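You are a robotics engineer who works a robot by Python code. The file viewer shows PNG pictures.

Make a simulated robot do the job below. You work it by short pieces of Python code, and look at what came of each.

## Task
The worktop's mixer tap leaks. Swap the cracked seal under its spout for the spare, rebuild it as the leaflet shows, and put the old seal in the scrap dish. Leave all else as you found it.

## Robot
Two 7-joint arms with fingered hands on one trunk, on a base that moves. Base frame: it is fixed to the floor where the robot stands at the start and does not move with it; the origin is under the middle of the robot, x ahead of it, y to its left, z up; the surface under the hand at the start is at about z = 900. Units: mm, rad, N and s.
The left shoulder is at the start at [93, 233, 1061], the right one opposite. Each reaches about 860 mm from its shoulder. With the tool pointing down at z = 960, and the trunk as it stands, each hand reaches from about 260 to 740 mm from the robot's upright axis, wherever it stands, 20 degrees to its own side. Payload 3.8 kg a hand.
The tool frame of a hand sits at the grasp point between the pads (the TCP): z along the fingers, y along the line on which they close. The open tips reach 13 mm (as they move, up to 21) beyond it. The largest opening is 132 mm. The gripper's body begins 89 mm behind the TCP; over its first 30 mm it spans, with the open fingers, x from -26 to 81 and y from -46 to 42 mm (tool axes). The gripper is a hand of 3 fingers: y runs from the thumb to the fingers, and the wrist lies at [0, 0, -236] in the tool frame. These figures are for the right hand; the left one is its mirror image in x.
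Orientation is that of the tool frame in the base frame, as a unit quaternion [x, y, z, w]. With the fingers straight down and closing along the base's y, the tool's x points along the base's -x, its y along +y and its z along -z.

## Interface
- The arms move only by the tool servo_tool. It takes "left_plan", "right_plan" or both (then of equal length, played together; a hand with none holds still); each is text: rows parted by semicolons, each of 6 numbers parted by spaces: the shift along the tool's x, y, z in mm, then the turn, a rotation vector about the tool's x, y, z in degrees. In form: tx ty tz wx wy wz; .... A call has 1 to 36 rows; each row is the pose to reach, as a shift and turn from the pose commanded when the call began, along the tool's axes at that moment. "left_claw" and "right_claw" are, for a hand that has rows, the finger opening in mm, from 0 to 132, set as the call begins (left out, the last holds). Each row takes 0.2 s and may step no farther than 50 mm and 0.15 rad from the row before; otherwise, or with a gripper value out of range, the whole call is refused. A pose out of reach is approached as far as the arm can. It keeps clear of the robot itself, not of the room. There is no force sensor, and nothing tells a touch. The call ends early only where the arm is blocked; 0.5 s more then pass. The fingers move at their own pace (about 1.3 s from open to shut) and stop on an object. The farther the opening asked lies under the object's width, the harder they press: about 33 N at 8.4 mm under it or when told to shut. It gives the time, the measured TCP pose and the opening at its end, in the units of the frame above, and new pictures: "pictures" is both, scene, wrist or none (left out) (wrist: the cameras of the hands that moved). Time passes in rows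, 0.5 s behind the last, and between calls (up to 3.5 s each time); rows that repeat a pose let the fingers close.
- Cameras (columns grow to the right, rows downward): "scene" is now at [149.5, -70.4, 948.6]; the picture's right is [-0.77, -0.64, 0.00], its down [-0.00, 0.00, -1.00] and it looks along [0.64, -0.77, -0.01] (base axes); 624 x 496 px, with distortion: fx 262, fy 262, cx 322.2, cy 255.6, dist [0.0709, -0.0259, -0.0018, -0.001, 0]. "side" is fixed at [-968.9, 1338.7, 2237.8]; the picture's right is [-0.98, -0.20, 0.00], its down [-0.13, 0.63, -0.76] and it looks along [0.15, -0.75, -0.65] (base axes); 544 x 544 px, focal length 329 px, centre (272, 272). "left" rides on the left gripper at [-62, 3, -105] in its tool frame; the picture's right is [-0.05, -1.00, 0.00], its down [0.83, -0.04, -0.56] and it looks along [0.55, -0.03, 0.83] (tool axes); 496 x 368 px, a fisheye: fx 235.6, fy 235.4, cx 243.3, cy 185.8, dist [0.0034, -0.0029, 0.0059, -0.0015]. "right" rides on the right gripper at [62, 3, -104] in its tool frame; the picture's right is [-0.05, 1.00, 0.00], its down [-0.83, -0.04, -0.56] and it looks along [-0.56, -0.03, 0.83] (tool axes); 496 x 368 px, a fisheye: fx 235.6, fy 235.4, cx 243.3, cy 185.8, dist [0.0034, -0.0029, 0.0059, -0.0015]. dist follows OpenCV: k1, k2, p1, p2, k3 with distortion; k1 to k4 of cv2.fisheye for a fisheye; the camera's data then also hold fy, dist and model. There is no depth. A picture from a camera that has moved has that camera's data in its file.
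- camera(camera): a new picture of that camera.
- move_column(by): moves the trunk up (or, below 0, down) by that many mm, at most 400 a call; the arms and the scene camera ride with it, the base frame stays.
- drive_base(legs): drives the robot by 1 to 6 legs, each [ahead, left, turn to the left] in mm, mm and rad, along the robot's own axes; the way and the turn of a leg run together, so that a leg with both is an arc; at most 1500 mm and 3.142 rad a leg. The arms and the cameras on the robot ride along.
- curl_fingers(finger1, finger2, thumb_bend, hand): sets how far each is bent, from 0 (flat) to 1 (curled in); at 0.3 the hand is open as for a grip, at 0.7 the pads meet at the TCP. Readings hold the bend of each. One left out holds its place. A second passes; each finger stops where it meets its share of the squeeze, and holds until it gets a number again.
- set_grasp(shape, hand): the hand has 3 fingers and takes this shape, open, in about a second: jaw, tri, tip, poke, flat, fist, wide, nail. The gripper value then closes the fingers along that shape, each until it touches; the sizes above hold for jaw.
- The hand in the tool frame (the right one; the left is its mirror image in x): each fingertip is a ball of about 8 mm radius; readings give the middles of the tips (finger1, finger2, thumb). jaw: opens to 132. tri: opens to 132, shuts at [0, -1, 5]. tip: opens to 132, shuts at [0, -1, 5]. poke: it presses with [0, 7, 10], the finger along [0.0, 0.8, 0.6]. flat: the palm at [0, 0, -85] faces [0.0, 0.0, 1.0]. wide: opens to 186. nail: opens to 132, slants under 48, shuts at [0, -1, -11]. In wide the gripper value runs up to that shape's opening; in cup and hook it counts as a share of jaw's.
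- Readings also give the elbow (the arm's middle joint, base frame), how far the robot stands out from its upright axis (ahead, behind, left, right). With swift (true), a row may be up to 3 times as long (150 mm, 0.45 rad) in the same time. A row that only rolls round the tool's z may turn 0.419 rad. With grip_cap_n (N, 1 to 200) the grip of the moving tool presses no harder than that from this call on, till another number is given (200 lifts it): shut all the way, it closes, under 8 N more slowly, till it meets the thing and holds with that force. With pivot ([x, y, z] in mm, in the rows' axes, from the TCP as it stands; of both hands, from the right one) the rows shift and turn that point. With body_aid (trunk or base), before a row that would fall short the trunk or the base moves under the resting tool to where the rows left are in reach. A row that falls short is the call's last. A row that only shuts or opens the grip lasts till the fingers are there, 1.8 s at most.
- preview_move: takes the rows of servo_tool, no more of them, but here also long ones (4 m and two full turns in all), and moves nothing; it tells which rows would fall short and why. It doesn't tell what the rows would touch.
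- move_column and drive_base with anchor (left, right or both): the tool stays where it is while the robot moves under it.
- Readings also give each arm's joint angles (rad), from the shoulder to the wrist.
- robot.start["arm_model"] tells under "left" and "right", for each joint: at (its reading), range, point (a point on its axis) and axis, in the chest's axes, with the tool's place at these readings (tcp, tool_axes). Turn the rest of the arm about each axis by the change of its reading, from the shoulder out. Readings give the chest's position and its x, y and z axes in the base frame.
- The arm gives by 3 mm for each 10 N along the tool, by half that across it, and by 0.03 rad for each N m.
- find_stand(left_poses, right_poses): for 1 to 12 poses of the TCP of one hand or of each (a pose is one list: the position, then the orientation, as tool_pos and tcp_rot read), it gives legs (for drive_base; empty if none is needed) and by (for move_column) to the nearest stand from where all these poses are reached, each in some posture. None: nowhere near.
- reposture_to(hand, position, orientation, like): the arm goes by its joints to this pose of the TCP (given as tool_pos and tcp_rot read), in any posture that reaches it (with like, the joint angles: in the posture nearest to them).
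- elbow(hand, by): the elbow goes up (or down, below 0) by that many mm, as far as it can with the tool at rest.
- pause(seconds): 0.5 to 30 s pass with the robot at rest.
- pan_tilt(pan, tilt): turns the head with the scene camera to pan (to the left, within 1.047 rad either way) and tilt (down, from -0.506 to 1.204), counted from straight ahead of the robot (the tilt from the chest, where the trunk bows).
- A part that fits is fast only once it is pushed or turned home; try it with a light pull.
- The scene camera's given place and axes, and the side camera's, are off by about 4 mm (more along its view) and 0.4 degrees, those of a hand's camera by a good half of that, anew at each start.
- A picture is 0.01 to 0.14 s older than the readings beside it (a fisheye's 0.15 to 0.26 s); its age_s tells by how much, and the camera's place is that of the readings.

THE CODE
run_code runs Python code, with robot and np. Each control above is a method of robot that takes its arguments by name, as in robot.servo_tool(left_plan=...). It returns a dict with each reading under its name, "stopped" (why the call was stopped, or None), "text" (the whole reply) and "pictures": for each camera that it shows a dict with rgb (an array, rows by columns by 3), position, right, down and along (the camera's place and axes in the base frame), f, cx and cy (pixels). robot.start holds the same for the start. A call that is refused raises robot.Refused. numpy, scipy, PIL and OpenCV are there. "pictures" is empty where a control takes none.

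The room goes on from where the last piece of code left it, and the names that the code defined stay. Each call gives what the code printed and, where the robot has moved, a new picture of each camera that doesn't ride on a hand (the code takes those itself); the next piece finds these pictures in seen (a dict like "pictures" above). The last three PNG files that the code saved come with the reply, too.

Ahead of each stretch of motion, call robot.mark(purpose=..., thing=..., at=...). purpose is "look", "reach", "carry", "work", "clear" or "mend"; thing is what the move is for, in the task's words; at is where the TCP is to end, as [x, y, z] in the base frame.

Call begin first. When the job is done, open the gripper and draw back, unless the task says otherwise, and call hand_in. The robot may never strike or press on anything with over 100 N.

Request:
begin()

```text
The code runs in /workdir/runs/start0.
t: 0.0
left_tool_pos: [438.9, -4.2, 1059.3]
left_tcp_rot: [0.0, 1.0, 0.001, 0.0]
left_opening: 131.9
left_shape: jaw
left_bend: [0.3, 0.3, 0.3]
left_fingertips: [[-11.9, 74.4, 4.5], [11.4, 73.7, 4.8], [-0.4, -75.4, 3.7]]
left_joint angles: [2.335, 0.7, -1.002, 1.571, -1.229, 1.96, -0.059]
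left_elbow: [393.7, 264.0, 1171.2]
right_tool_pos: [297.6, -417.4, 1144.9]
right_tcp_rot: [0.0, 1.0, -0.001, 0.0]
right_opening: 132.0
right_shape: jaw
right_bend: [0.3, 0.3, 0.3]
right_fingertips: [[12.3, 74.1, 4.8], [-12.6, 74.1, 4.0], [-0.2, -75.3, 4.0]]
right_joint angles: [2.621, 0.265, 1.166, 1.855, 0.82, 2.011, -0.316]
right_elbow: [358.6, -163.9, 1234.4]
trunk travel left (down, up): [-350.0, 132.0]
robot x, y, heading: [-2.4, -0.9, 0.003]
stands out: [527.0, 280.0, 332.0, 503.0]
chest position: [47.1, 0.2, 1049.4]
chest axes: [[0.874, 0.0, -0.4859], [0.0, 1.0, 0.0], [0.4859, 0.0, 0.874]]
head pan, tilt: [-0.881, 0.005]
at 0 s; pictures: scene, side
```

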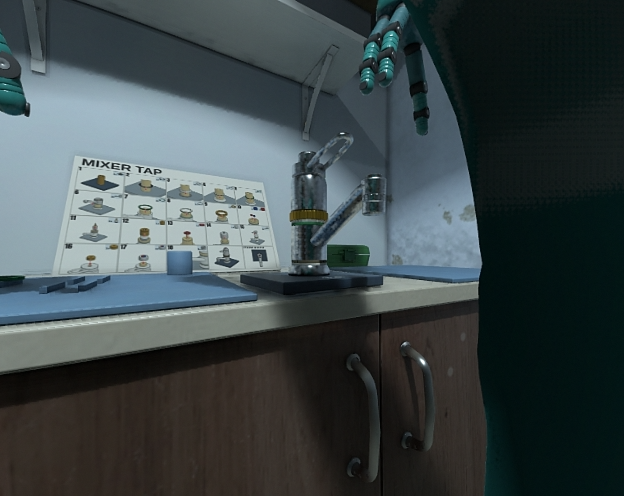

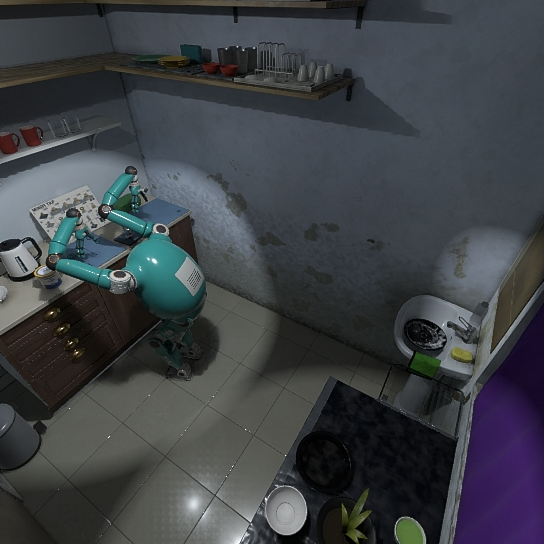

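```python
import numpy as np, cv2
from PIL import Image
print(robot.start.keys())
for k,v in robot.start.items():
    if k not in('pictures',): print(k, v)
for k,p in robot.start['pictures'].items():
    print(k,{a:b for a,b in p.items() if a!='rgb'})
def save(img,name,scale=1,crop=None):
    im=Image.fromarray(img)
    if crop: im=im.crop(crop)
    if scale!=1: im=im.resize((int(im.width*scale),int(im.height*scale)),Image.LANCZOS)
    im.save(name)
L=robot.camera(camera='left')['pictures']['left']
R=robot.camera(camera='right')['pictures']['right']
print({a:b for a,b in L.items() if a!='rgb'})
save(L['rgb'],'l.png',2); save(R['rgb'],'r.png',2)
S=robot.start['pictures']['scene']
save(S['rgb'],'s.png',4,(40,120,400,320))
```

```text
dict_keys(['stopped', 'text', 't', 'left_tool_pos', 'left_tcp_rot', 'left_opening', 'left_shape', 'left_bend', 'left_fingertips', 'left_joint angles', 'left_elbow', 'right_tool_pos', 'right_tcp_rot', 'right_opening', 'right_shape', 'right_bend', 'right_fingertips', 'right_joint angles', 'right_elbow', 'trunk travel left (down, up)', 'robot x, y, heading', 'stands out', 'chest position', 'chest axes', 'head pan, tilt', 'pictures', 'arm_model'])
stopped None
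text t: 0.0
left_tool_pos: [438.9, -4.2, 1059.3]
left_tcp_rot: [0.0, 1.0, 0.001, 0.0]
left_opening: 131.9
left_shape: jaw
left_bend: [0.3, 0.3, 0.3]
left_fingertips: [[-11.9, 74.4, 4.5], [11.4, 73.7, 4.8], [-0.4, -75.4, 3.7]]
left_joint angles: [2.335, 0.7, -1.002, 1.571, -1.229, 1.96, -0.059]
left_elbow: [393.7, 264.0, 1171.2]
right_tool_pos: [297.6, -417.4, 1144.9]
right_tcp_rot: [0.0, 1.0, -0.001, 0.0]
right_opening: 132.0
right_shape: jaw
right_bend: [0.3, 0.3, 0.3]
right_fingertips: [[12.3, 74.1, 4.8], [-12.6, 74.1, 4.0], [-0.2, -75.3, 4.0]]
right_joint angles: [2.621, 0.265, 1.166, 1.855, 0.82, 2.011, -0.316]
right_elbow: [358.6, -163.9, 1234.4]
trunk travel left (down, up): [-350.0, 132.0]
robot x, y, heading: [-2.4, -0.9, 0.003]
stands out: [527.0, 280.0, 332.0, 503.0]
chest position: [47.1, 0.2, 1049.4]
chest axes: [[0.874, 0.0, -0.4859], [0.0, 1.0, 0.0], [0.4859, 0.0, 0.874]]
head pan, tilt: [-0.881, 0.005]
t 0.0
left_tool_pos [438.9, -4.2, 1059.3]
left_tcp_rot [0.0, 1.0, 0.001, 0.0]
left_opening 131.9
left_shape jaw
left_bend [0.3, 0.3, 0.3]
left_fingertips [[-11.9, 74.4, 4.5], [11.4, 73.7, 4.8], [-0.4, -75.4, 3.7]]
left_joint angles [2.335, 0.7, -1.002, 1.571, -1.229, 1.96, -0.059]
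left_elbow [393.7, 264.0, 1171.2]
right_tool_pos [297.6, -417.4, 1144.9]
right_tcp_rot [0.0, 1.0, -0.001, 0.0]
right_opening 132.0
right_shape jaw
right_bend [0.3, 0.3, 0.3]
right_fingertips [[12.3, 74.1, 4.8], [-12.6, 74.1, 4.0], [-0.2, -75.3, 4.0]]
right_joint angles [2.621, 0.265, 1.166, 1.855, 0.82, 2.011, -0.316]
right_elbow [358.6, -163.9, 1234.4]
trunk travel left (down, up) [-350.0, 132.0]
robot x, y, heading [-2.4, -0.9, 0.003]
stands out [527.0, 280.0, 332.0, 503.0]
chest position [47.1, 0.2, 1049.4]
chest axes [[0.874, 0.0, -0.4859], [0.0, 1.0, 0.0], [0.4859, 0.0, 0.874]]
head pan, tilt [-0.881, 0.005]
arm_model {'left': {'at': [2.3356, 0.69918, -1.00199, 1.5701, -1.22906, 1.96, -0.05917], 'range': [[-1.15192, 2.96706], [-0.40143, 2.56563], [-2.56563, 2.56563], [0.03491, 2.51327], [-2.86234, 2.86234], [-2.00713, 2.00713], [-3.00197, 3.00197]], 'point': [[20.0, 173.9, 0.0], [34.7, 232.7, 33.0], [99.0, 250.4, 103.0], [245.0, 264.3, 277.1], [251.7, 181.8, 332.7], [224.2, -5.0, 405.4], [250.9, -5.1, 357.3]], 'axis': [[0.0, -0.9553, -0.2955], [-0.6924, -0.2132, 0.6893], [-0.6648, -0.1828, -0.7243], [0.7344, -0.3373, -0.5889], [0.1361, 0.9234, -0.359], [0.8726, 0.0599, 0.4848], [-0.4857, 0.0005, 0.8742]], 'slides': [False, False, False, False, False, False, False], 'tcp': [338.9, -5.2, 198.8], 'tool_axes': [[-0.8741, -0.0008, -0.4857], [-0.0004, 1.0, -0.0008], [0.4857, -0.0005, -0.8742]]}, 'right': {'at': [2.62096, 0.26616, 1.16623, 1.85476, 0.82048, 2.00992, -0.31521], 'range': [[-1.15192, 2.96706], [-0.40143, 2.56563], [-2.56563, 2.56563], [0.03491, 2.51327], [-2.86234, 2.86234], [-2.00713, 2.00713], [-3.00197, 3.00197]], 'point': [[20.0, -173.9, 0.0], [30.1, -231.7, 36.4], [78.2, -203.7, 115.5], [180.8, -162.6, 314.5], [149.1, -243.1, 364.2], [57.6, -417.2, 411.9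], [84.4, -417.2, 363.9]], 'axis': [[0.0, -0.9553, 0.2955], [0.8675, -0.147, -0.4752], [0.4971, 0.2886, 0.8183], [0.8041, -0.5075, -0.3095], [-0.4522, -0.8602, 0.2357], [0.8306, -0.3098, 0.4628], [0.4865, -0.0008, -0.8737]], 'slides': [False, False, False, False, False, False, False], 'tcp': [172.6, -417.4, 205.4], 'tool_axes': [[-0.8737, -0.0002, -0.4865], [0.0002, 1.0, -0.0008], [0.4865, -0.0008, -0.8737]]}}
scene {'position': array([149.5, -70.4, 948.6]), 'right': array([-0.7716, -0.6361,  0.    ]), 'down': array([-0.0033,  0.004 , -1.    ]), 'along': array([ 0.6361, -0.7716, -0.0052]), 'f': 262.0, 'cx': 322.2, 'cy': 255.6, 'fy': 262.0, 'dist': array([ 0.0709, -0.0259, -0.0018, -0.001 ,  0.    ]), 'model': 'radial', 'age_s': 0.024}
right {'position': array([ 234.5, -414.5, 1249. ]), 'right': array([ 5.100e-02,  9.987e-01, -6.000e-04]), 'down': array([ 0.8306, -0.0421,  0.5553]), 'along': array([ 0.5546, -0.0288, -0.8316]), 'f': 235.6, 'cx': 243.3, 'cy': 185.8, 'fy': 235.4, 'dist': array([ 0.0034, -0.0029,  0.0059, -0.0015]), 'model': 'fisheye', 'age_s': 0.234}
left {'position': array([ 500.8,   -1.2, 1163. ]), 'right': array([ 5.260e-02, -9.986e-01,  3.000e-04]), 'down': array([-0.8301, -0.0436,  0.5558]), 'along': array([-0.555 , -0.0295, -0.8313]), 'f': 235.6, 'cx': 243.3, 'cy': 185.8, 'fy': 235.4, 'dist': array([ 0.0034, -0.0029,  0.0059, -0.0015]), 'model': 'fisheye', 'age_s': 0.216}
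side {'position': array([-968.9, 1338.7, 2237.8]), 'right': array([-0.9792, -0.2028,  0.    ]), 'down': array([-0.131 ,  0.6323, -0.7636]), 'along': array([ 0.1549, -0.7477, -0.6457]), 'f': 328.6, 'cx': 272.0, 'cy': 272.0, 'age_s': 0.065}
{'position': array([ 500.8,   -1.2, 1163. ]), 'right': array([ 5.260e-02, -9.986e-01,  3.000e-04]), 'down': array([-0.8301, -0.0436,  0.5558]), 'along': array([-0.555 , -0.0295, -0.8313]), 'f': 235.6, 'cx': 243.3, 'cy': 185.8, 'fy': 235.4, 'dist': array([ 0.0034, -0.0029,  0.0059, -0.0015]), 'model': 'fisheye', 'age_s': 0.216}
at 0 s; pictures: l.png, r.png, s.png
```

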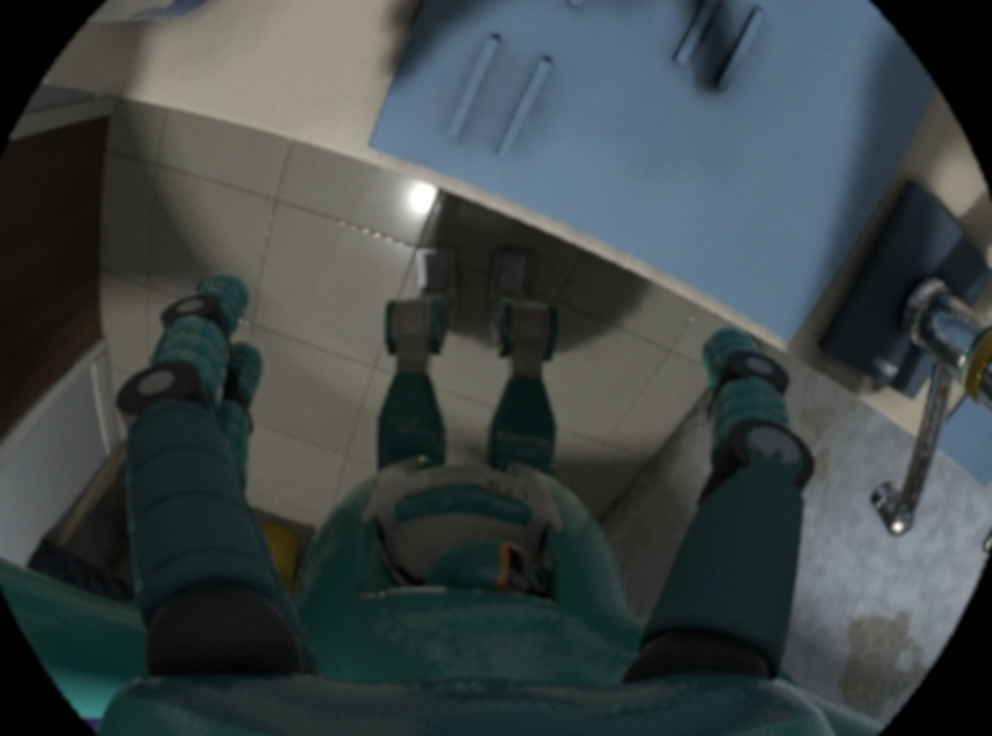

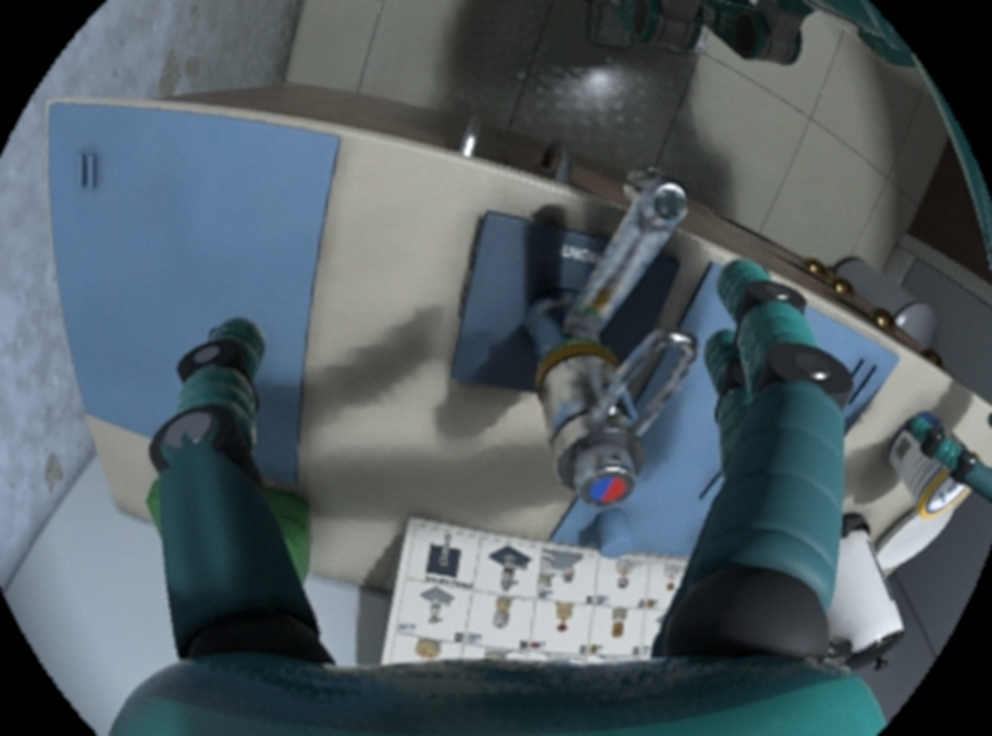

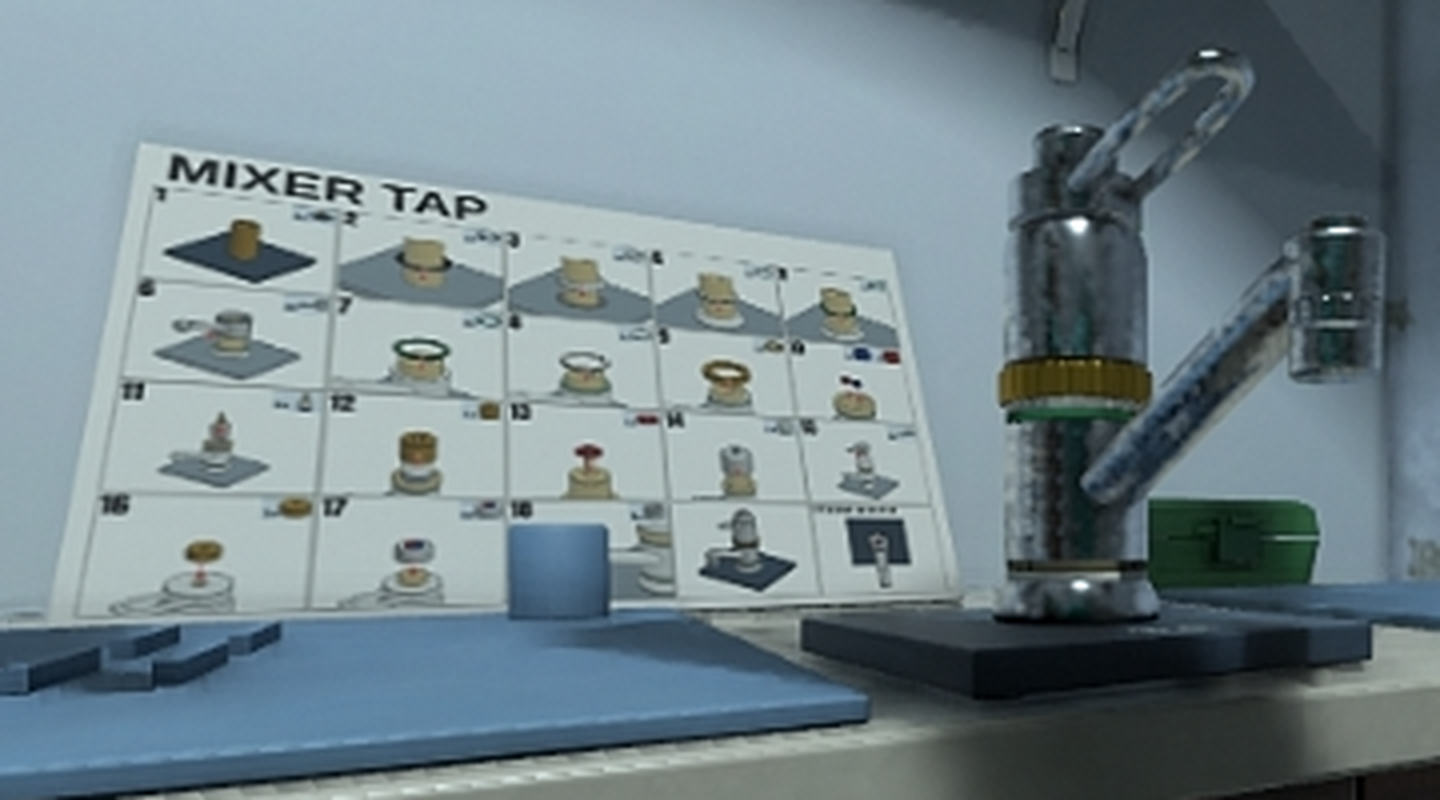

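```python
from scipy.spatial.transform import Rotation as Rot
def ray(p,u,v):
    K=np.array([[p['f'],0,p['cx']],[0,p.get('fy',p['f']),p['cy']],[0,0,1.]])
    pt=np.array([[[u,v]]],float)
    m=p.get('model')
    if m=='fisheye':
        xd=(u-p['cx'])/p['f']; yd=(v-p['cy'])/p['fy']; td=np.hypot(xd,yd); k=p['dist']; th=td
        for i in range(20):
            th=td/(1+k[0]*th**2+k[1]*th**4+k[2]*th**6+k[3]*th**8)
        s=np.sin(th)/max(td,1e-9); c=np.array([xd*s,yd*s,np.cos(th)])
    elif m=='radial':
        x,y=cv2.undistortPointsIter(pt,K,np.array(p['dist'],float),None,None,(3,50,1e-10))[0,0]; c=np.array([x,y,1])
    else: c=np.array([(u-p['cx'])/p['f'],(v-p['cy'])/p['f'],1])
    d=c[0]*np.array(p['right'])+c[1]*np.array(p['down'])+c[2]*np.array(p['along'])
    return np.array(p['position'],float),d/np.linalg.norm(d)
def proj(p,X):
    X=np.asarray(X,float); D=X-np.array(p['position'])
    x=D@np.array(p['right']); y=D@np.array(p['down']); z=D@np.array(p['along'])
    m=p.get('model')
    if m=='fisheye':
        r=np.hypot(x,y); th=np.arctan2(r,z); k=p['dist']
        td=th*(1+k[0]*th**2+k[1]*th**4+k[2]*th**6+k[3]*th**8); s=td/np.maximum(r,1e-9)
        return np.stack([p['cx']+p['f']*x*s,p['cy']+p['fy']*y*s],-1)
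    x=x/z;y=y/z
    if m=='radial':
        k1,k2,p1,p2,k3=p['dist']; r2=x*x+y*y; g=1+k1*r2+k2*r2**2+k3*r2**3
        x,y=x*g+2*p1*x*y+p2*(r2+2*x*x), y*g+p1*(r2+2*y*y)+2*p2*x*y
    return np.stack([p['cx']+p['f']*x,p['cy']+p.get('fy',p['f'])*y],-1)
def onz(p,u,v,z):
    o,d=ray(p,u,v); return o+d*(z-o[2])/d[2]
def tri(*obs):
    A=np.zeros((3,3));b=np.zeros(3);rs=[]
    for p,u,v in obs:
        o,d=ray(p,u,v); M=np.eye(3)-np.outer(d,d); A+=M;b+=M@o; rs.append((o,M))
    X=np.linalg.solve(A,b); return X,[round(float(np.linalg.norm(M@(X-o))),1) for o,M in rs]
def topview(p,z,x0,x1,y0,y1,s=2):
    xs=np.arange(x1,x0,-1/s); ys=np.arange(y1,y0,-1/s)
    X,Y=np.meshgrid(xs,ys,indexing='ij'); P=np.stack([X,Y,np.full_like(X,z)],-1)
    uv=proj(p,P).astype(np.float32)
    return cv2.remap(p['rgb'],uv[...,0],uv[...,1],cv2.INTER_CUBIC)
np.set_printoptions(precision=1,suppress=True)
S0,L0,R0=S,L,R
# base plate corners
print(tri((R,487/2,213/2),(S,40+1370/4,120+622/4)))
print(tri((R,678/2,259/2),(S,40+975/4,120+652/4),(L,822/2,345/2)))
print(tri((L,910/2,182/2),(S,40+803/4,120+620/4)))
print('cap',tri((R,608/2,488/2),(S,40+1068/4,120+128/4)))
print('spout tip',tri((R,668/2,200/2),(S,40+1338/4,120+218/4),(L,898/2,522/2)))
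print('mat corner',tri((R,710/2,264/2),(S,40+868/4,120+695/4),(L,788/2,340/2)))
print('leaflet corner',tri((R,410/2,520/2),(S,40+960/4,120+598/4)))
print('cup',tri((R,615/2,540/2),(S,40+558/4,120+525/4)))
a=topview(R,900,100,800,-900,300,0.9); save(a,'t1.png')
a=topview(L,900,100,800,-900,300,0.9); save(a,'t2.png')
save(robot.start['pictures']['side']['rgb'],'sd.png',5,(0,130,220,330))
```

```text
(array([ 321.4, -418. ,  917.6]), [1.8, 1.8])
(array([ 364.5, -265.4,  910.7]), [4.7, 6.4, 5.5])
(array([ 504.1, -299.4,  913.1]), [5.1, 5.1])
cap (array([ 413.2, -359.9, 1095.9]), [4.1, 4.1])
spout tip (array([ 285.7, -323.1, 1026. ]), [3.9, 7.0, 5.7])
mat corner (array([ 367.1, -232.6,  905.2]), [3.2, 3.8, 3.5])
leaflet corner (array([ 665.2, -525.4,  908.7]), [0.8, 0.8])
cup (array([ 670.7, -289.7,  950. ]), [5.7, 5.7])
at 0 s; pictures: t1.png, t2.png, sd.png
```

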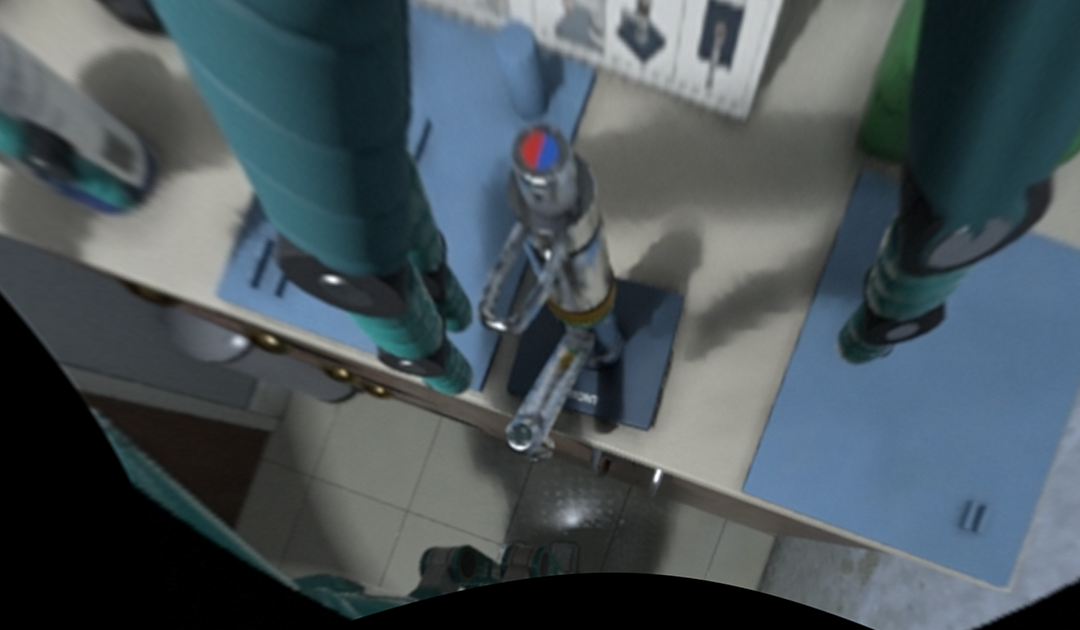

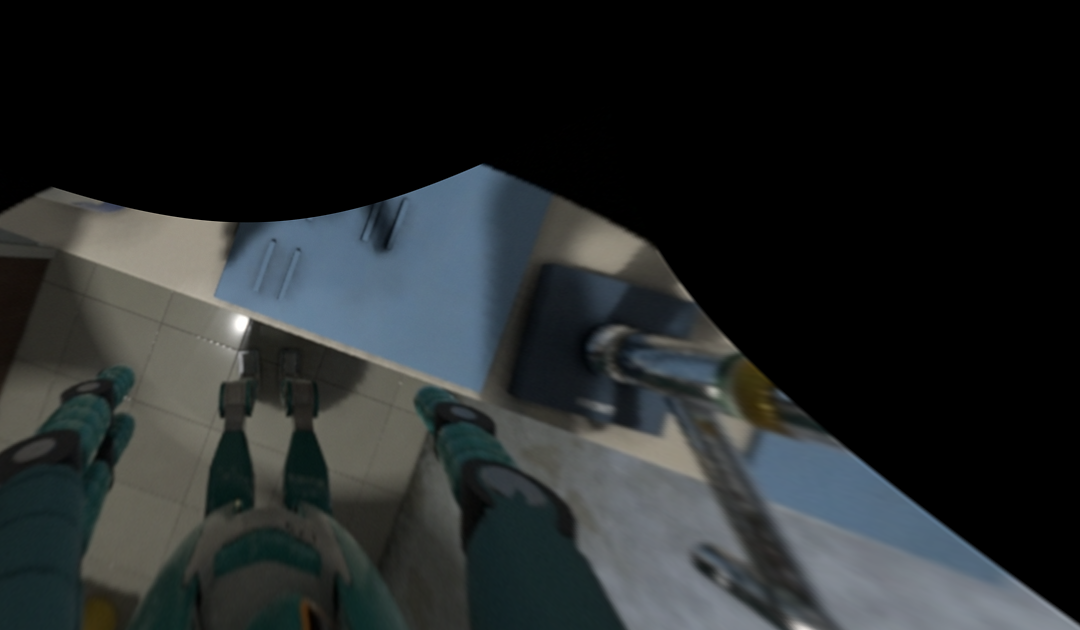

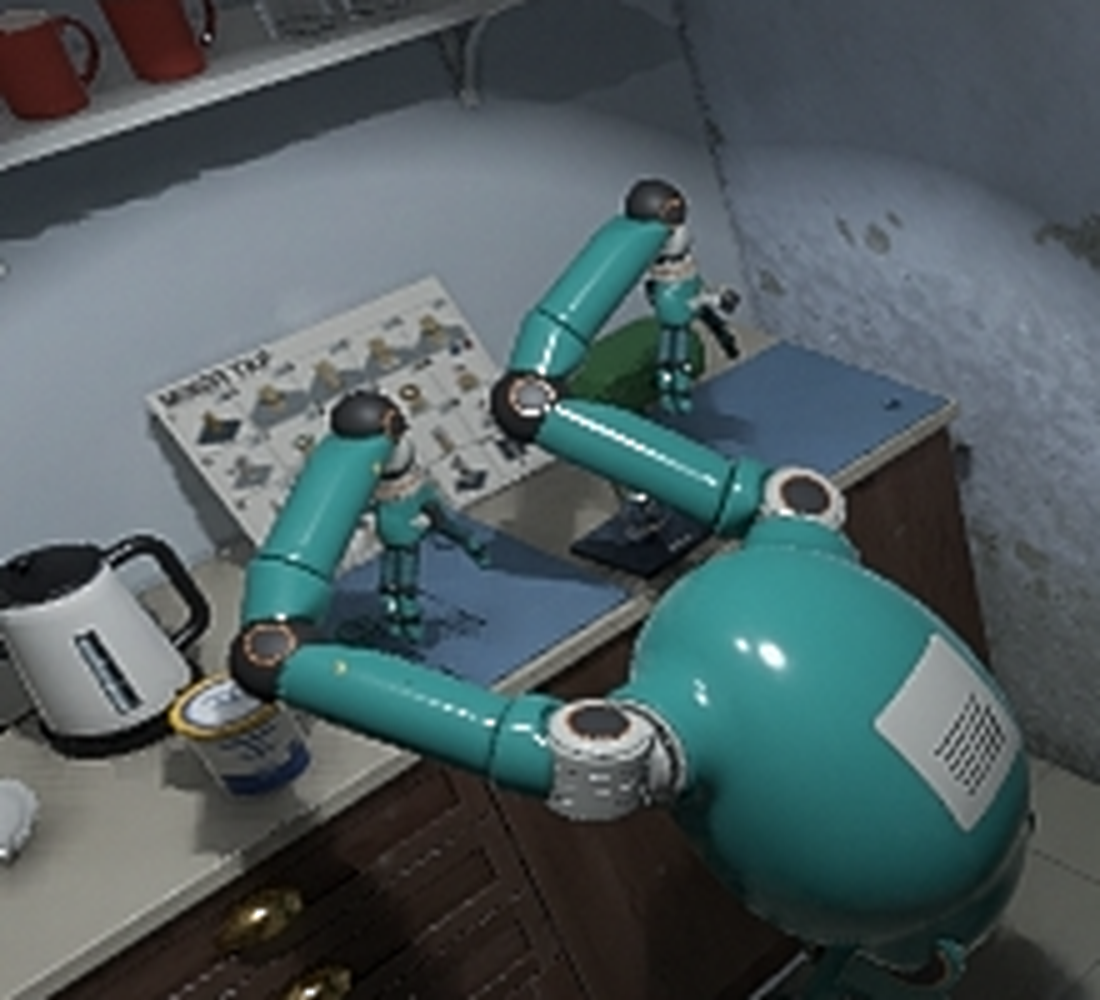

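```python
robot.mark(purpose='look',thing='spare seal and scrap dish',at=[438.9,-4.2,1059.3])
r=robot.pan_tilt(pan=-0.25,tilt=-0.3)
print(r['text'])
S1=r['pictures']['scene']; print({a:b for a,b in S1.items() if a!='rgb'})
save(S1['rgb'],'s.png',2)
```

```text
t: 1.4
left_tool_pos: [438.9, -4.2, 1059.3]
left_tcp_rot: [0.0, 1.0, 0.001, 0.0]
left_opening: 131.9
left_shape: jaw
left_bend: [0.3, 0.3, 0.3]
left_fingertips: [[-11.9, 74.4, 4.5], [11.4, 73.7, 4.8], [-0.4, -75.4, 3.7]]
left_joint angles: [2.335, 0.7, -1.002, 1.571, -1.229, 1.96, -0.059]
left_elbow: [393.7, 264.0, 1171.2]
right_tool_pos: [297.6, -417.5, 1144.9]
right_tcp_rot: [0.0, 1.0, -0.001, 0.0]
right_opening: 132.0
right_shape: jaw
right_bend: [0.3, 0.3, 0.3]
right_fingertips: [[12.3, 74.1, 4.8], [-12.6, 74.1, 4.0], [-0.2, -75.3, 4.0]]
right_joint angles: [2.621, 0.265, 1.166, 1.855, 0.82, 2.011, -0.316]
right_elbow: [358.6, -163.9, 1234.4]
trunk travel left (down, up): [-350.0, 132.0]
robot x, y, heading: [-2.4, -0.9, 0.003]
stands out: [527.0, 280.0, 332.0, 503.0]
chest position: [47.1, 0.2, 1049.4]
chest axes: [[0.874, 0.0, -0.4859], [0.0, 1.0, 0.0], [0.4859, 0.0, 0.874]]
head pan, tilt: [-0.248, -0.002]
cut short: leg 1
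{'position': array([179.8, -22.4, 949.2]), 'right': array([-0.2, -1. ,  0. ]), 'down': array([ 0., -0., -1.]), 'along': array([ 1. , -0.2,  0. ]), 'f': 262.0, 'cx': 322.2, 'cy': 255.6, 'fy': 262.0, 'dist': array([ 0.1, -0. , -0. , -0. ,  0. ]), 'model': 'radial', 'age_s': 0.037}
at 1 s; pictures: scene, side, s.png
```

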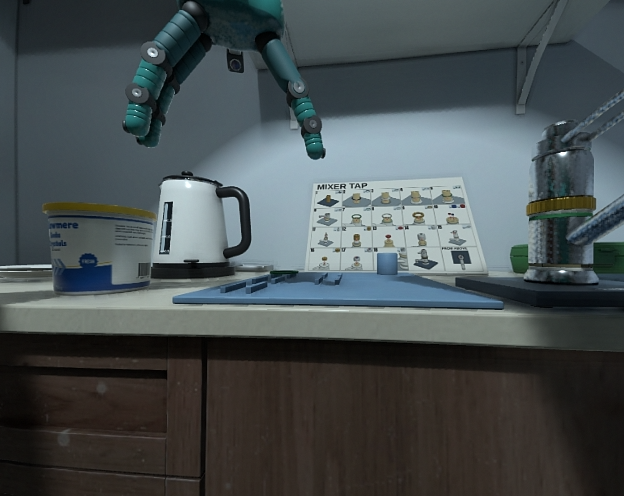

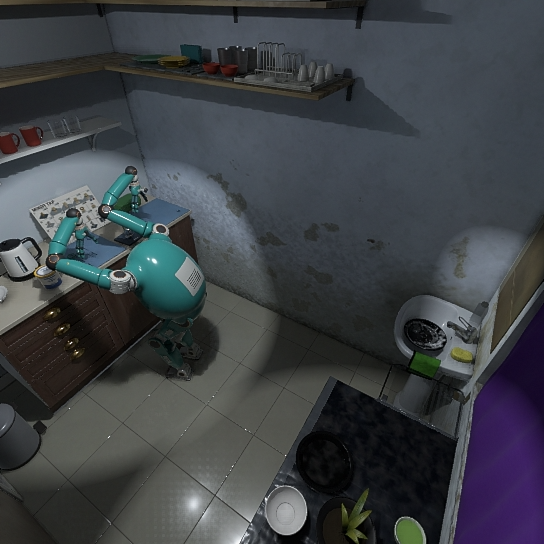

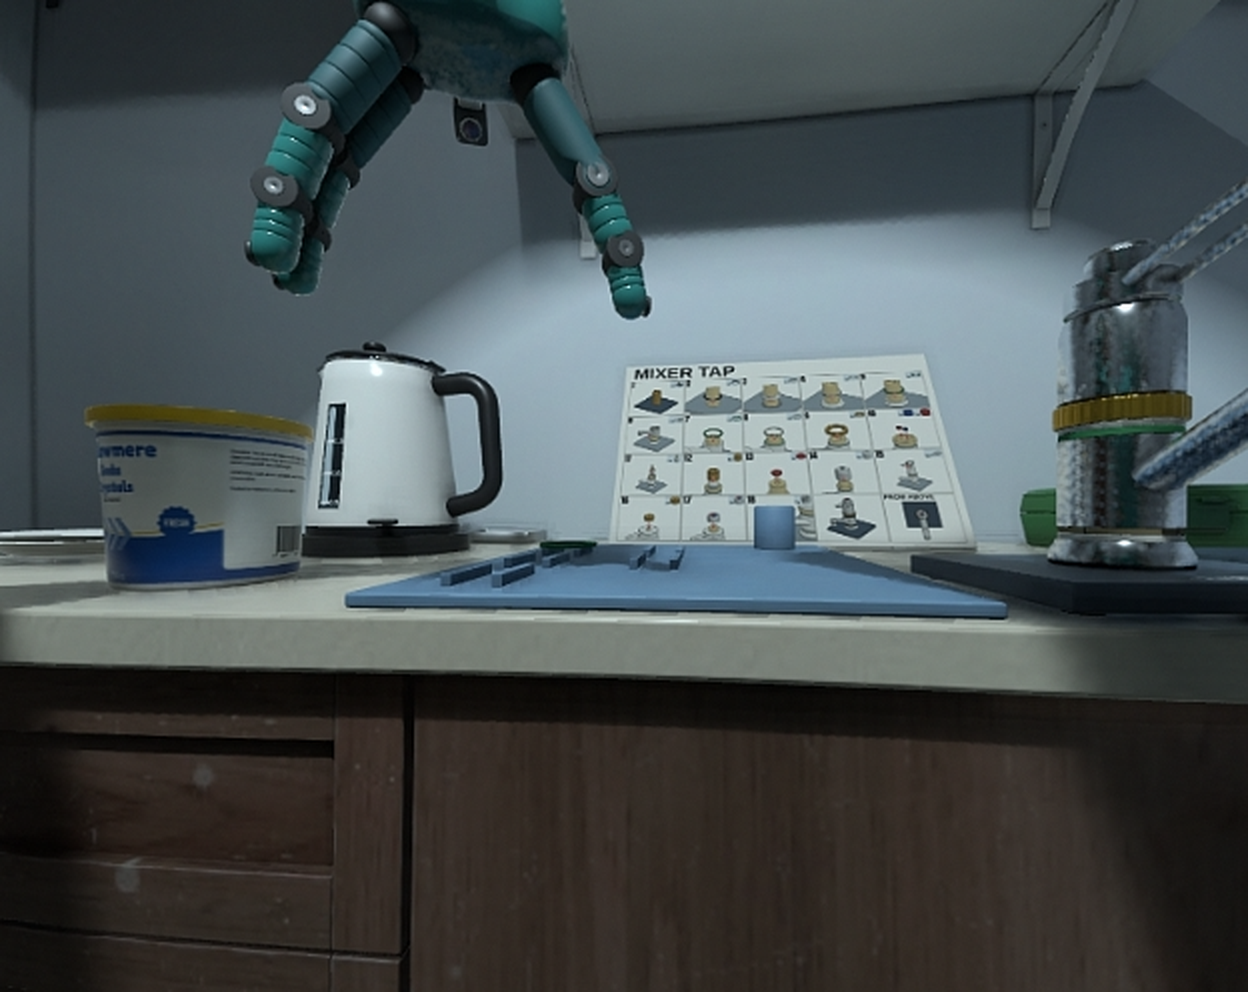

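```python
np.set_printoptions(precision=3,suppress=True)
SD=seen['side']
print('bracket bottom',tri((S0,305,140),(S1,520.5,113),(SD,94,150.5)))
print('leaflet TL',tri((S0,75,155.5),(S1,312.5,183),(SD,29.5,210)))
print('leaflet TR',tri((S0,263,182),(S1,462,177),(SD,87,185.5)))
print('leaflet BR',tri((S0,280,269.5),(S1,488,273),(R0,205,260)))
print('mat FL',tri((S1,173,297),(L0,185.5,72.5)))
print('mat FR',tri((S1,503,302),(L0,394,170),(S0,257,294)))
print('rmat FL',onz(R0,170,68,905),'FR',onz(R0,25,51,905),'BL',onz(R0,148,243,905),'BR',onz(R0,43,207,905))
save(S1['rgb'],'s.png',6,(160,160,400,320))
save(SD['rgb'],'sd.png',5,(0,60,220,260))
save(S1['rgb'],'s2.png',7,(480,80,624,320))
```

```text
bracket bottom (array([ 803.406, -769.093, 1359.42 ]), [2.1, 3.3, 1.6])
leaflet TL (array([ 955.937, -190.776, 1167.397]), [2.2, 2.2, 0.8])
leaflet TR (array([ 809.062, -583.798, 1169.938]), [0.8, 1.4, 1.5])
leaflet BR (array([ 664.445, -524.847,  909.801]), [1.0, 1.4, 1.3])
mat FL (array([472.736,  57.054, 908.845]), [1.6, 1.6])
mat FR (array([ 366.666, -229.756,  907.972]), [1.7, 3.5, 1.9])
rmat FL [ 254.224 -521.627  905.   ] FR [ 147.701 -809.641  905.   ] BL [ 611.06  -653.562  905.   ] BR [ 503.169 -941.423  905.   ]
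at 1 s; pictures: s.png, sd.png, s2.png
```

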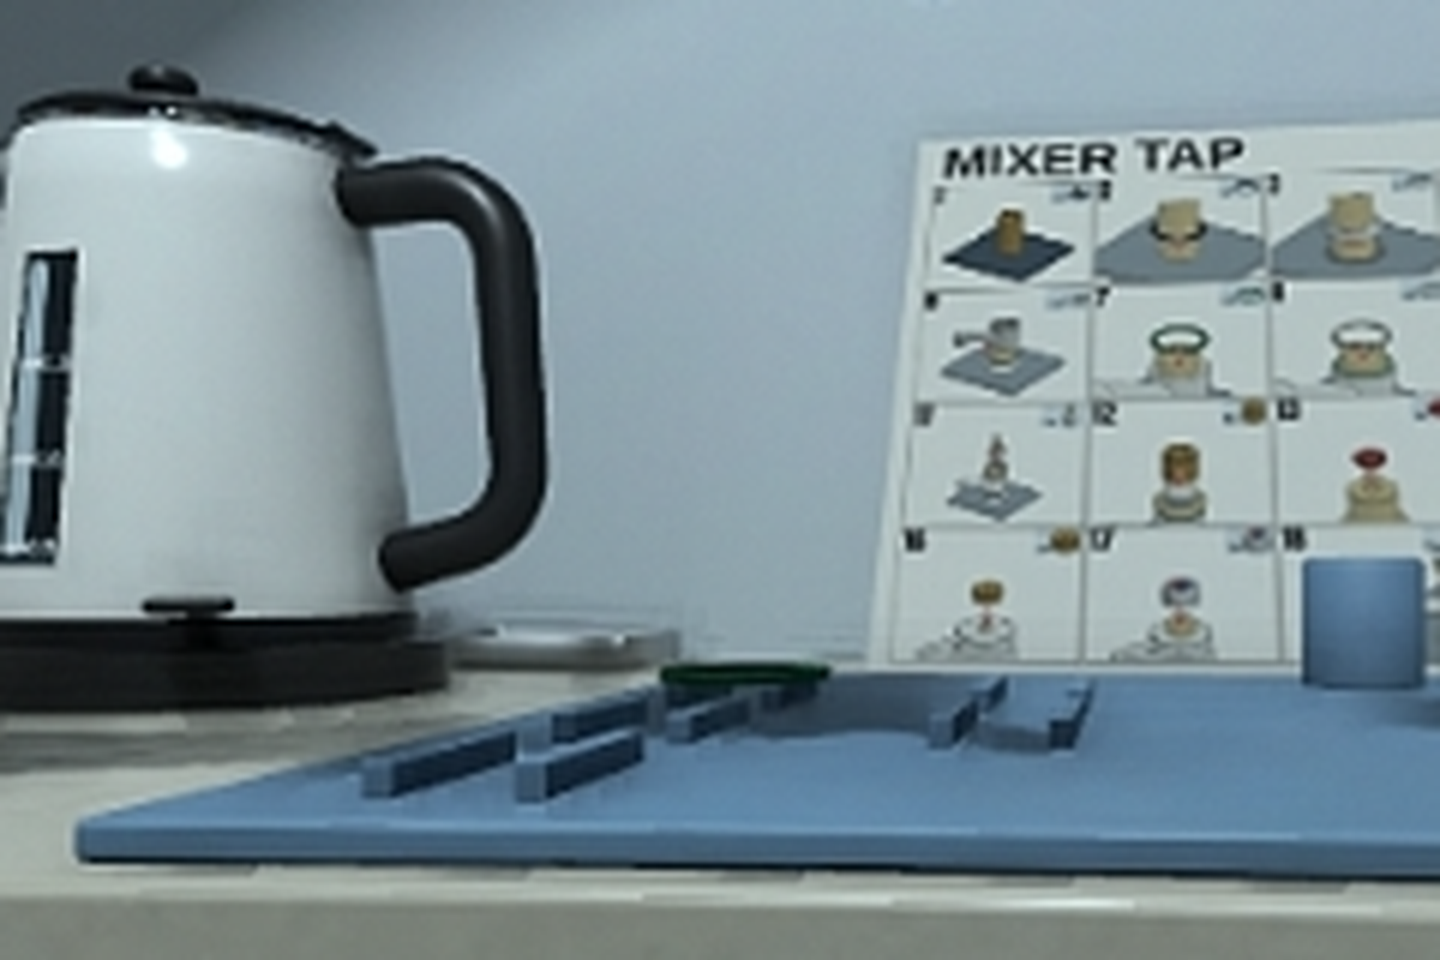

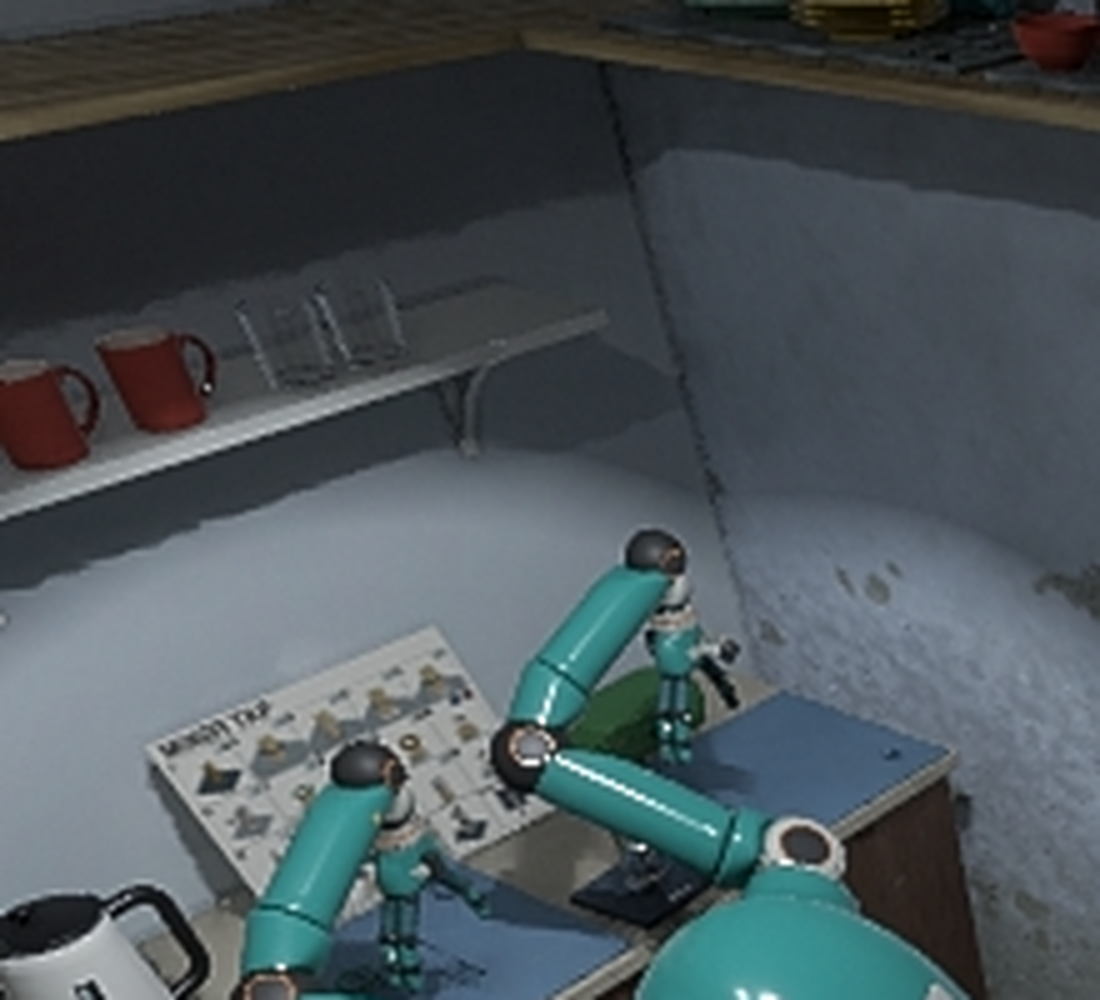

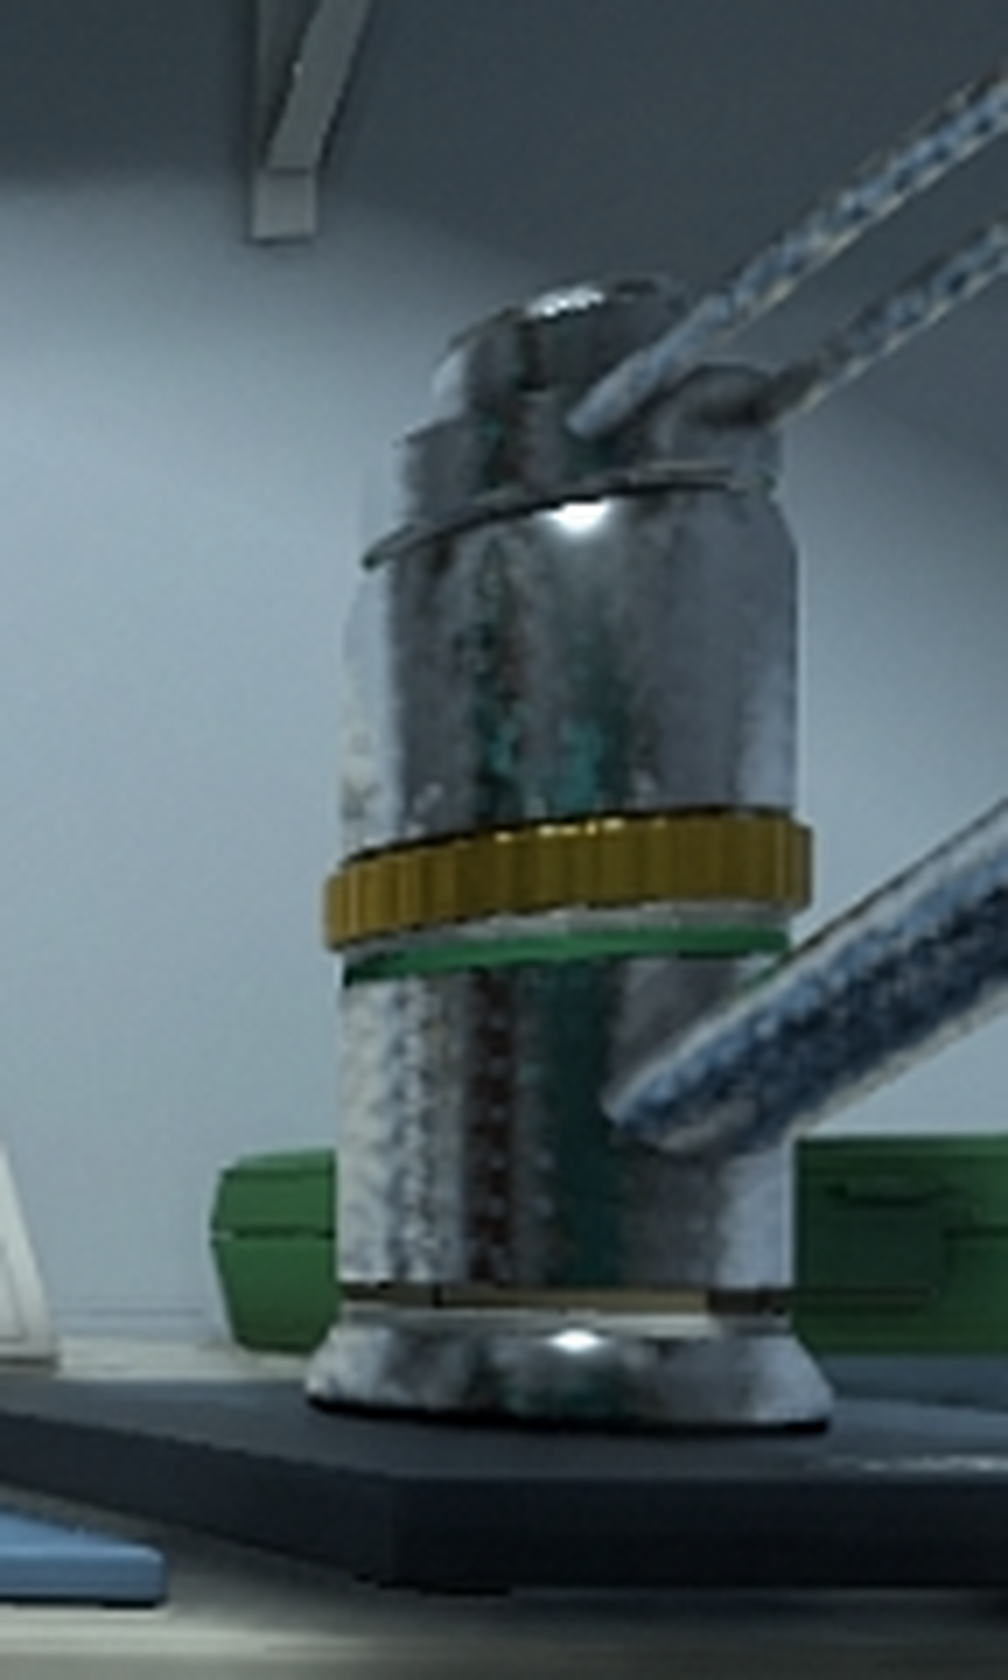

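```python
TH=-0.355
ea=np.array([np.cos(TH),np.sin(TH),0]); el=np.array([-np.sin(TH),np.cos(TH),0]); ez=np.array([0,0,1.])
WM=np.stack([ea,el,ez],1)
def W(a,l,z): return WM@np.array([a,l,z],float)
def toW(X): return np.asarray(X,float)@WM
print('lever tip',toW(tri((R0,345,172),(S0,342,133))[0]))
print('wall corner',toW(tri((S0,387,150),(SD,143,158))[0]),tri((S0,387,150),(SD,143,158))[1])
print('shelf corner',toW(tri((S0,366,40),(SD,121,124))[0]),tri((S0,366,40),(SD,121,124))[1])
robot.mark(purpose='reach',thing='mixer tap',at=[438.9,-4.2,1189])
r=robot.move_column(by=130); print(r['text'])
```

```text
lever tip [ 427.418 -196.598 1091.444]
wall corner [ 794.853 -647.74  1283.534] [21.0, 21.0]
shelf corner [ 768.946 -529.613 1560.713] [16.2, 16.2]
t: 3.6
left_tool_pos: [441.8, -5.9, 1185.6]
left_tcp_rot: [0.0, 1.0, -0.001, -0.002]
left_opening: 131.9
left_shape: jaw
left_bend: [0.3, 0.3, 0.3]
left_fingertips: [[-11.9, 74.4, 4.5], [11.4, 73.7, 4.8], [-0.4, -75.4, 3.7]]
left_joint angles: [1.99, 0.571, -1.054, 1.323, -1.302, 1.918, -0.302]
left_elbow: [332.0, 252.4, 1312.5]
right_tool_pos: [299.9, -417.6, 1273.4]
right_tcp_rot: [0.001, 1.0, -0.001, 0.0]
right_opening: 132.0
right_shape: jaw
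right_bend: [0.3, 0.3, 0.3]
right_fingertips: [[12.3, 74.1, 4.8], [-12.6, 74.1, 4.0], [-0.2, -75.3, 4.0]]
right_joint angles: [2.265, 0.159, 1.381, 1.733, 0.951, 2.014, -0.086]
right_elbow: [296.2, -156.3, 1365.5]
trunk travel left (down, up): [-480.0, 2.0]
robot x, y, heading: [-2.2, -0.9, 0.003]
stands out: [530.0, 280.0, 322.0, 503.0]
chest position: [-12.0, -0.9, 1179.5]
chest axes: [[0.9896, 0.0001, -0.1438], [0.0, 1.0, 0.0001], [0.1438, -0.0001, 0.9896]]
head pan, tilt: [-0.248, -0.002]
at 4 s; pictures: scene, side
```

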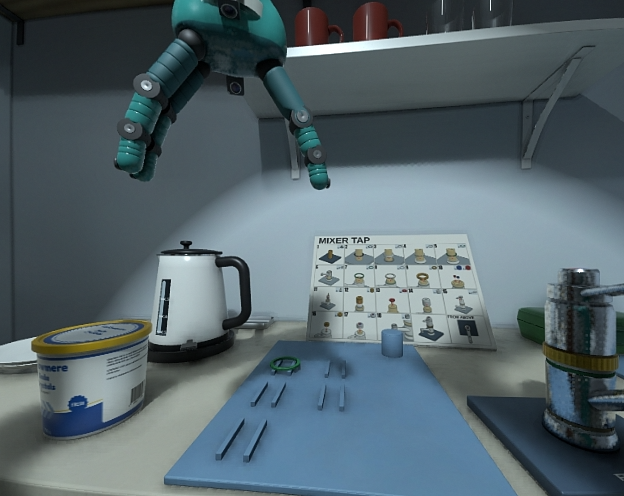

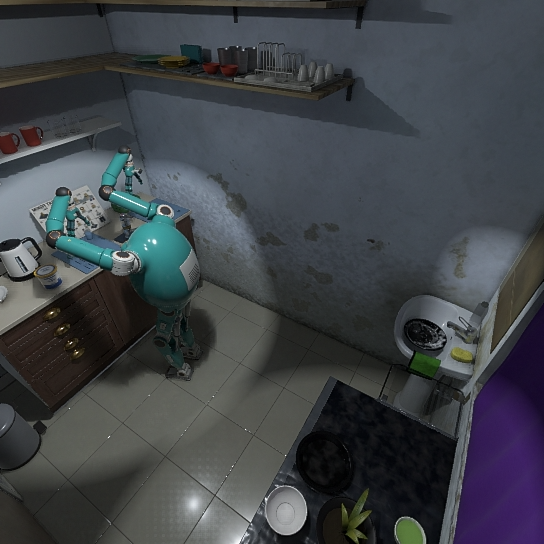

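```python
S2=seen['scene']; print({a:b for a,b in S2.items() if a!='rgb'})
def wview(p,z,a0,a1,l0,l1,s=2):
    A,Lg=np.meshgrid(np.arange(a1,a0,-1/s),np.arange(l1,l0,-1/s),indexing='ij')
    P=np.stack([A,Lg,np.full_like(A,z)],-1)@WM.T
    uv=proj(p,P).astype(np.float32)
    return cv2.remap(p['rgb'],uv[...,0],uv[...,1],cv2.INTER_CUBIC)
def tw(*o):
    X,e=tri(*o); return np.round(toW(X),1),e
print('shelf corner',tw((S2,622,17),(SD,121,124)))
print('shelf corner',tw((S0,366,40),(S2,622,17)))
print('dish',tw((S2,274,317),(S1,273,265)))
print('seal',tw((S2,286,364),(S1,284.3,272.3)))
print('peg top',tw((S2,392.5,331),(S1,387.3,253)))
print('matFL',tw((S2,164,479),(S1,173,297)))
print('floor corner line',toW(onz(SD,300,320,0)),toW(onz(SD,230,293,0)),toW(onz(SD,385,362,0)))
save(S2['rgb'],'s.png',5,(200,220,510,470))
save(wview(S2,912,400,1020,-300,450,1.6),'t1.png')
save(S2['rgb'],'s2.png',6,(480,250,624,480))
```

```text
{'position': array([ 198.3,  -22.4, 1110.8]), 'right': array([-0.246, -0.969,  0.   ]), 'down': array([-0., -0., -1.]), 'along': array([ 0.969, -0.246,  0.   ]), 'f': 262.0, 'cx': 322.2, 'cy': 255.6, 'fy': 262.0, 'dist': array([ 0.071, -0.026, -0.002, -0.001,  0.   ]), 'model': 'radial', 'age_s': 0.041}
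shelf corner (array([ 764.2, -504.8, 1569.4]), [34.3, 34.3])
shelf corner (array([ 922.5, -617.8, 1693.4]), [13.4, 13.4])
dish (array([987.6, 284. , 920.7]), [1.1, 1.1])
seal (array([652.1, 162.1, 919.1]), [0.8, 0.8])
peg top (array([749.5, -37.5, 955.6]), [0.5, 0.5])
matFL (array([424. , 216.2, 908.5]), [0.1, 0.1])
floor corner line [-537.9  -891.58    0.  ] [ 210.158 -835.865    0.   ] [-1321.964  -861.028     0.   ]
at 4 s; pictures: s.png, t1.png, s2.png
```

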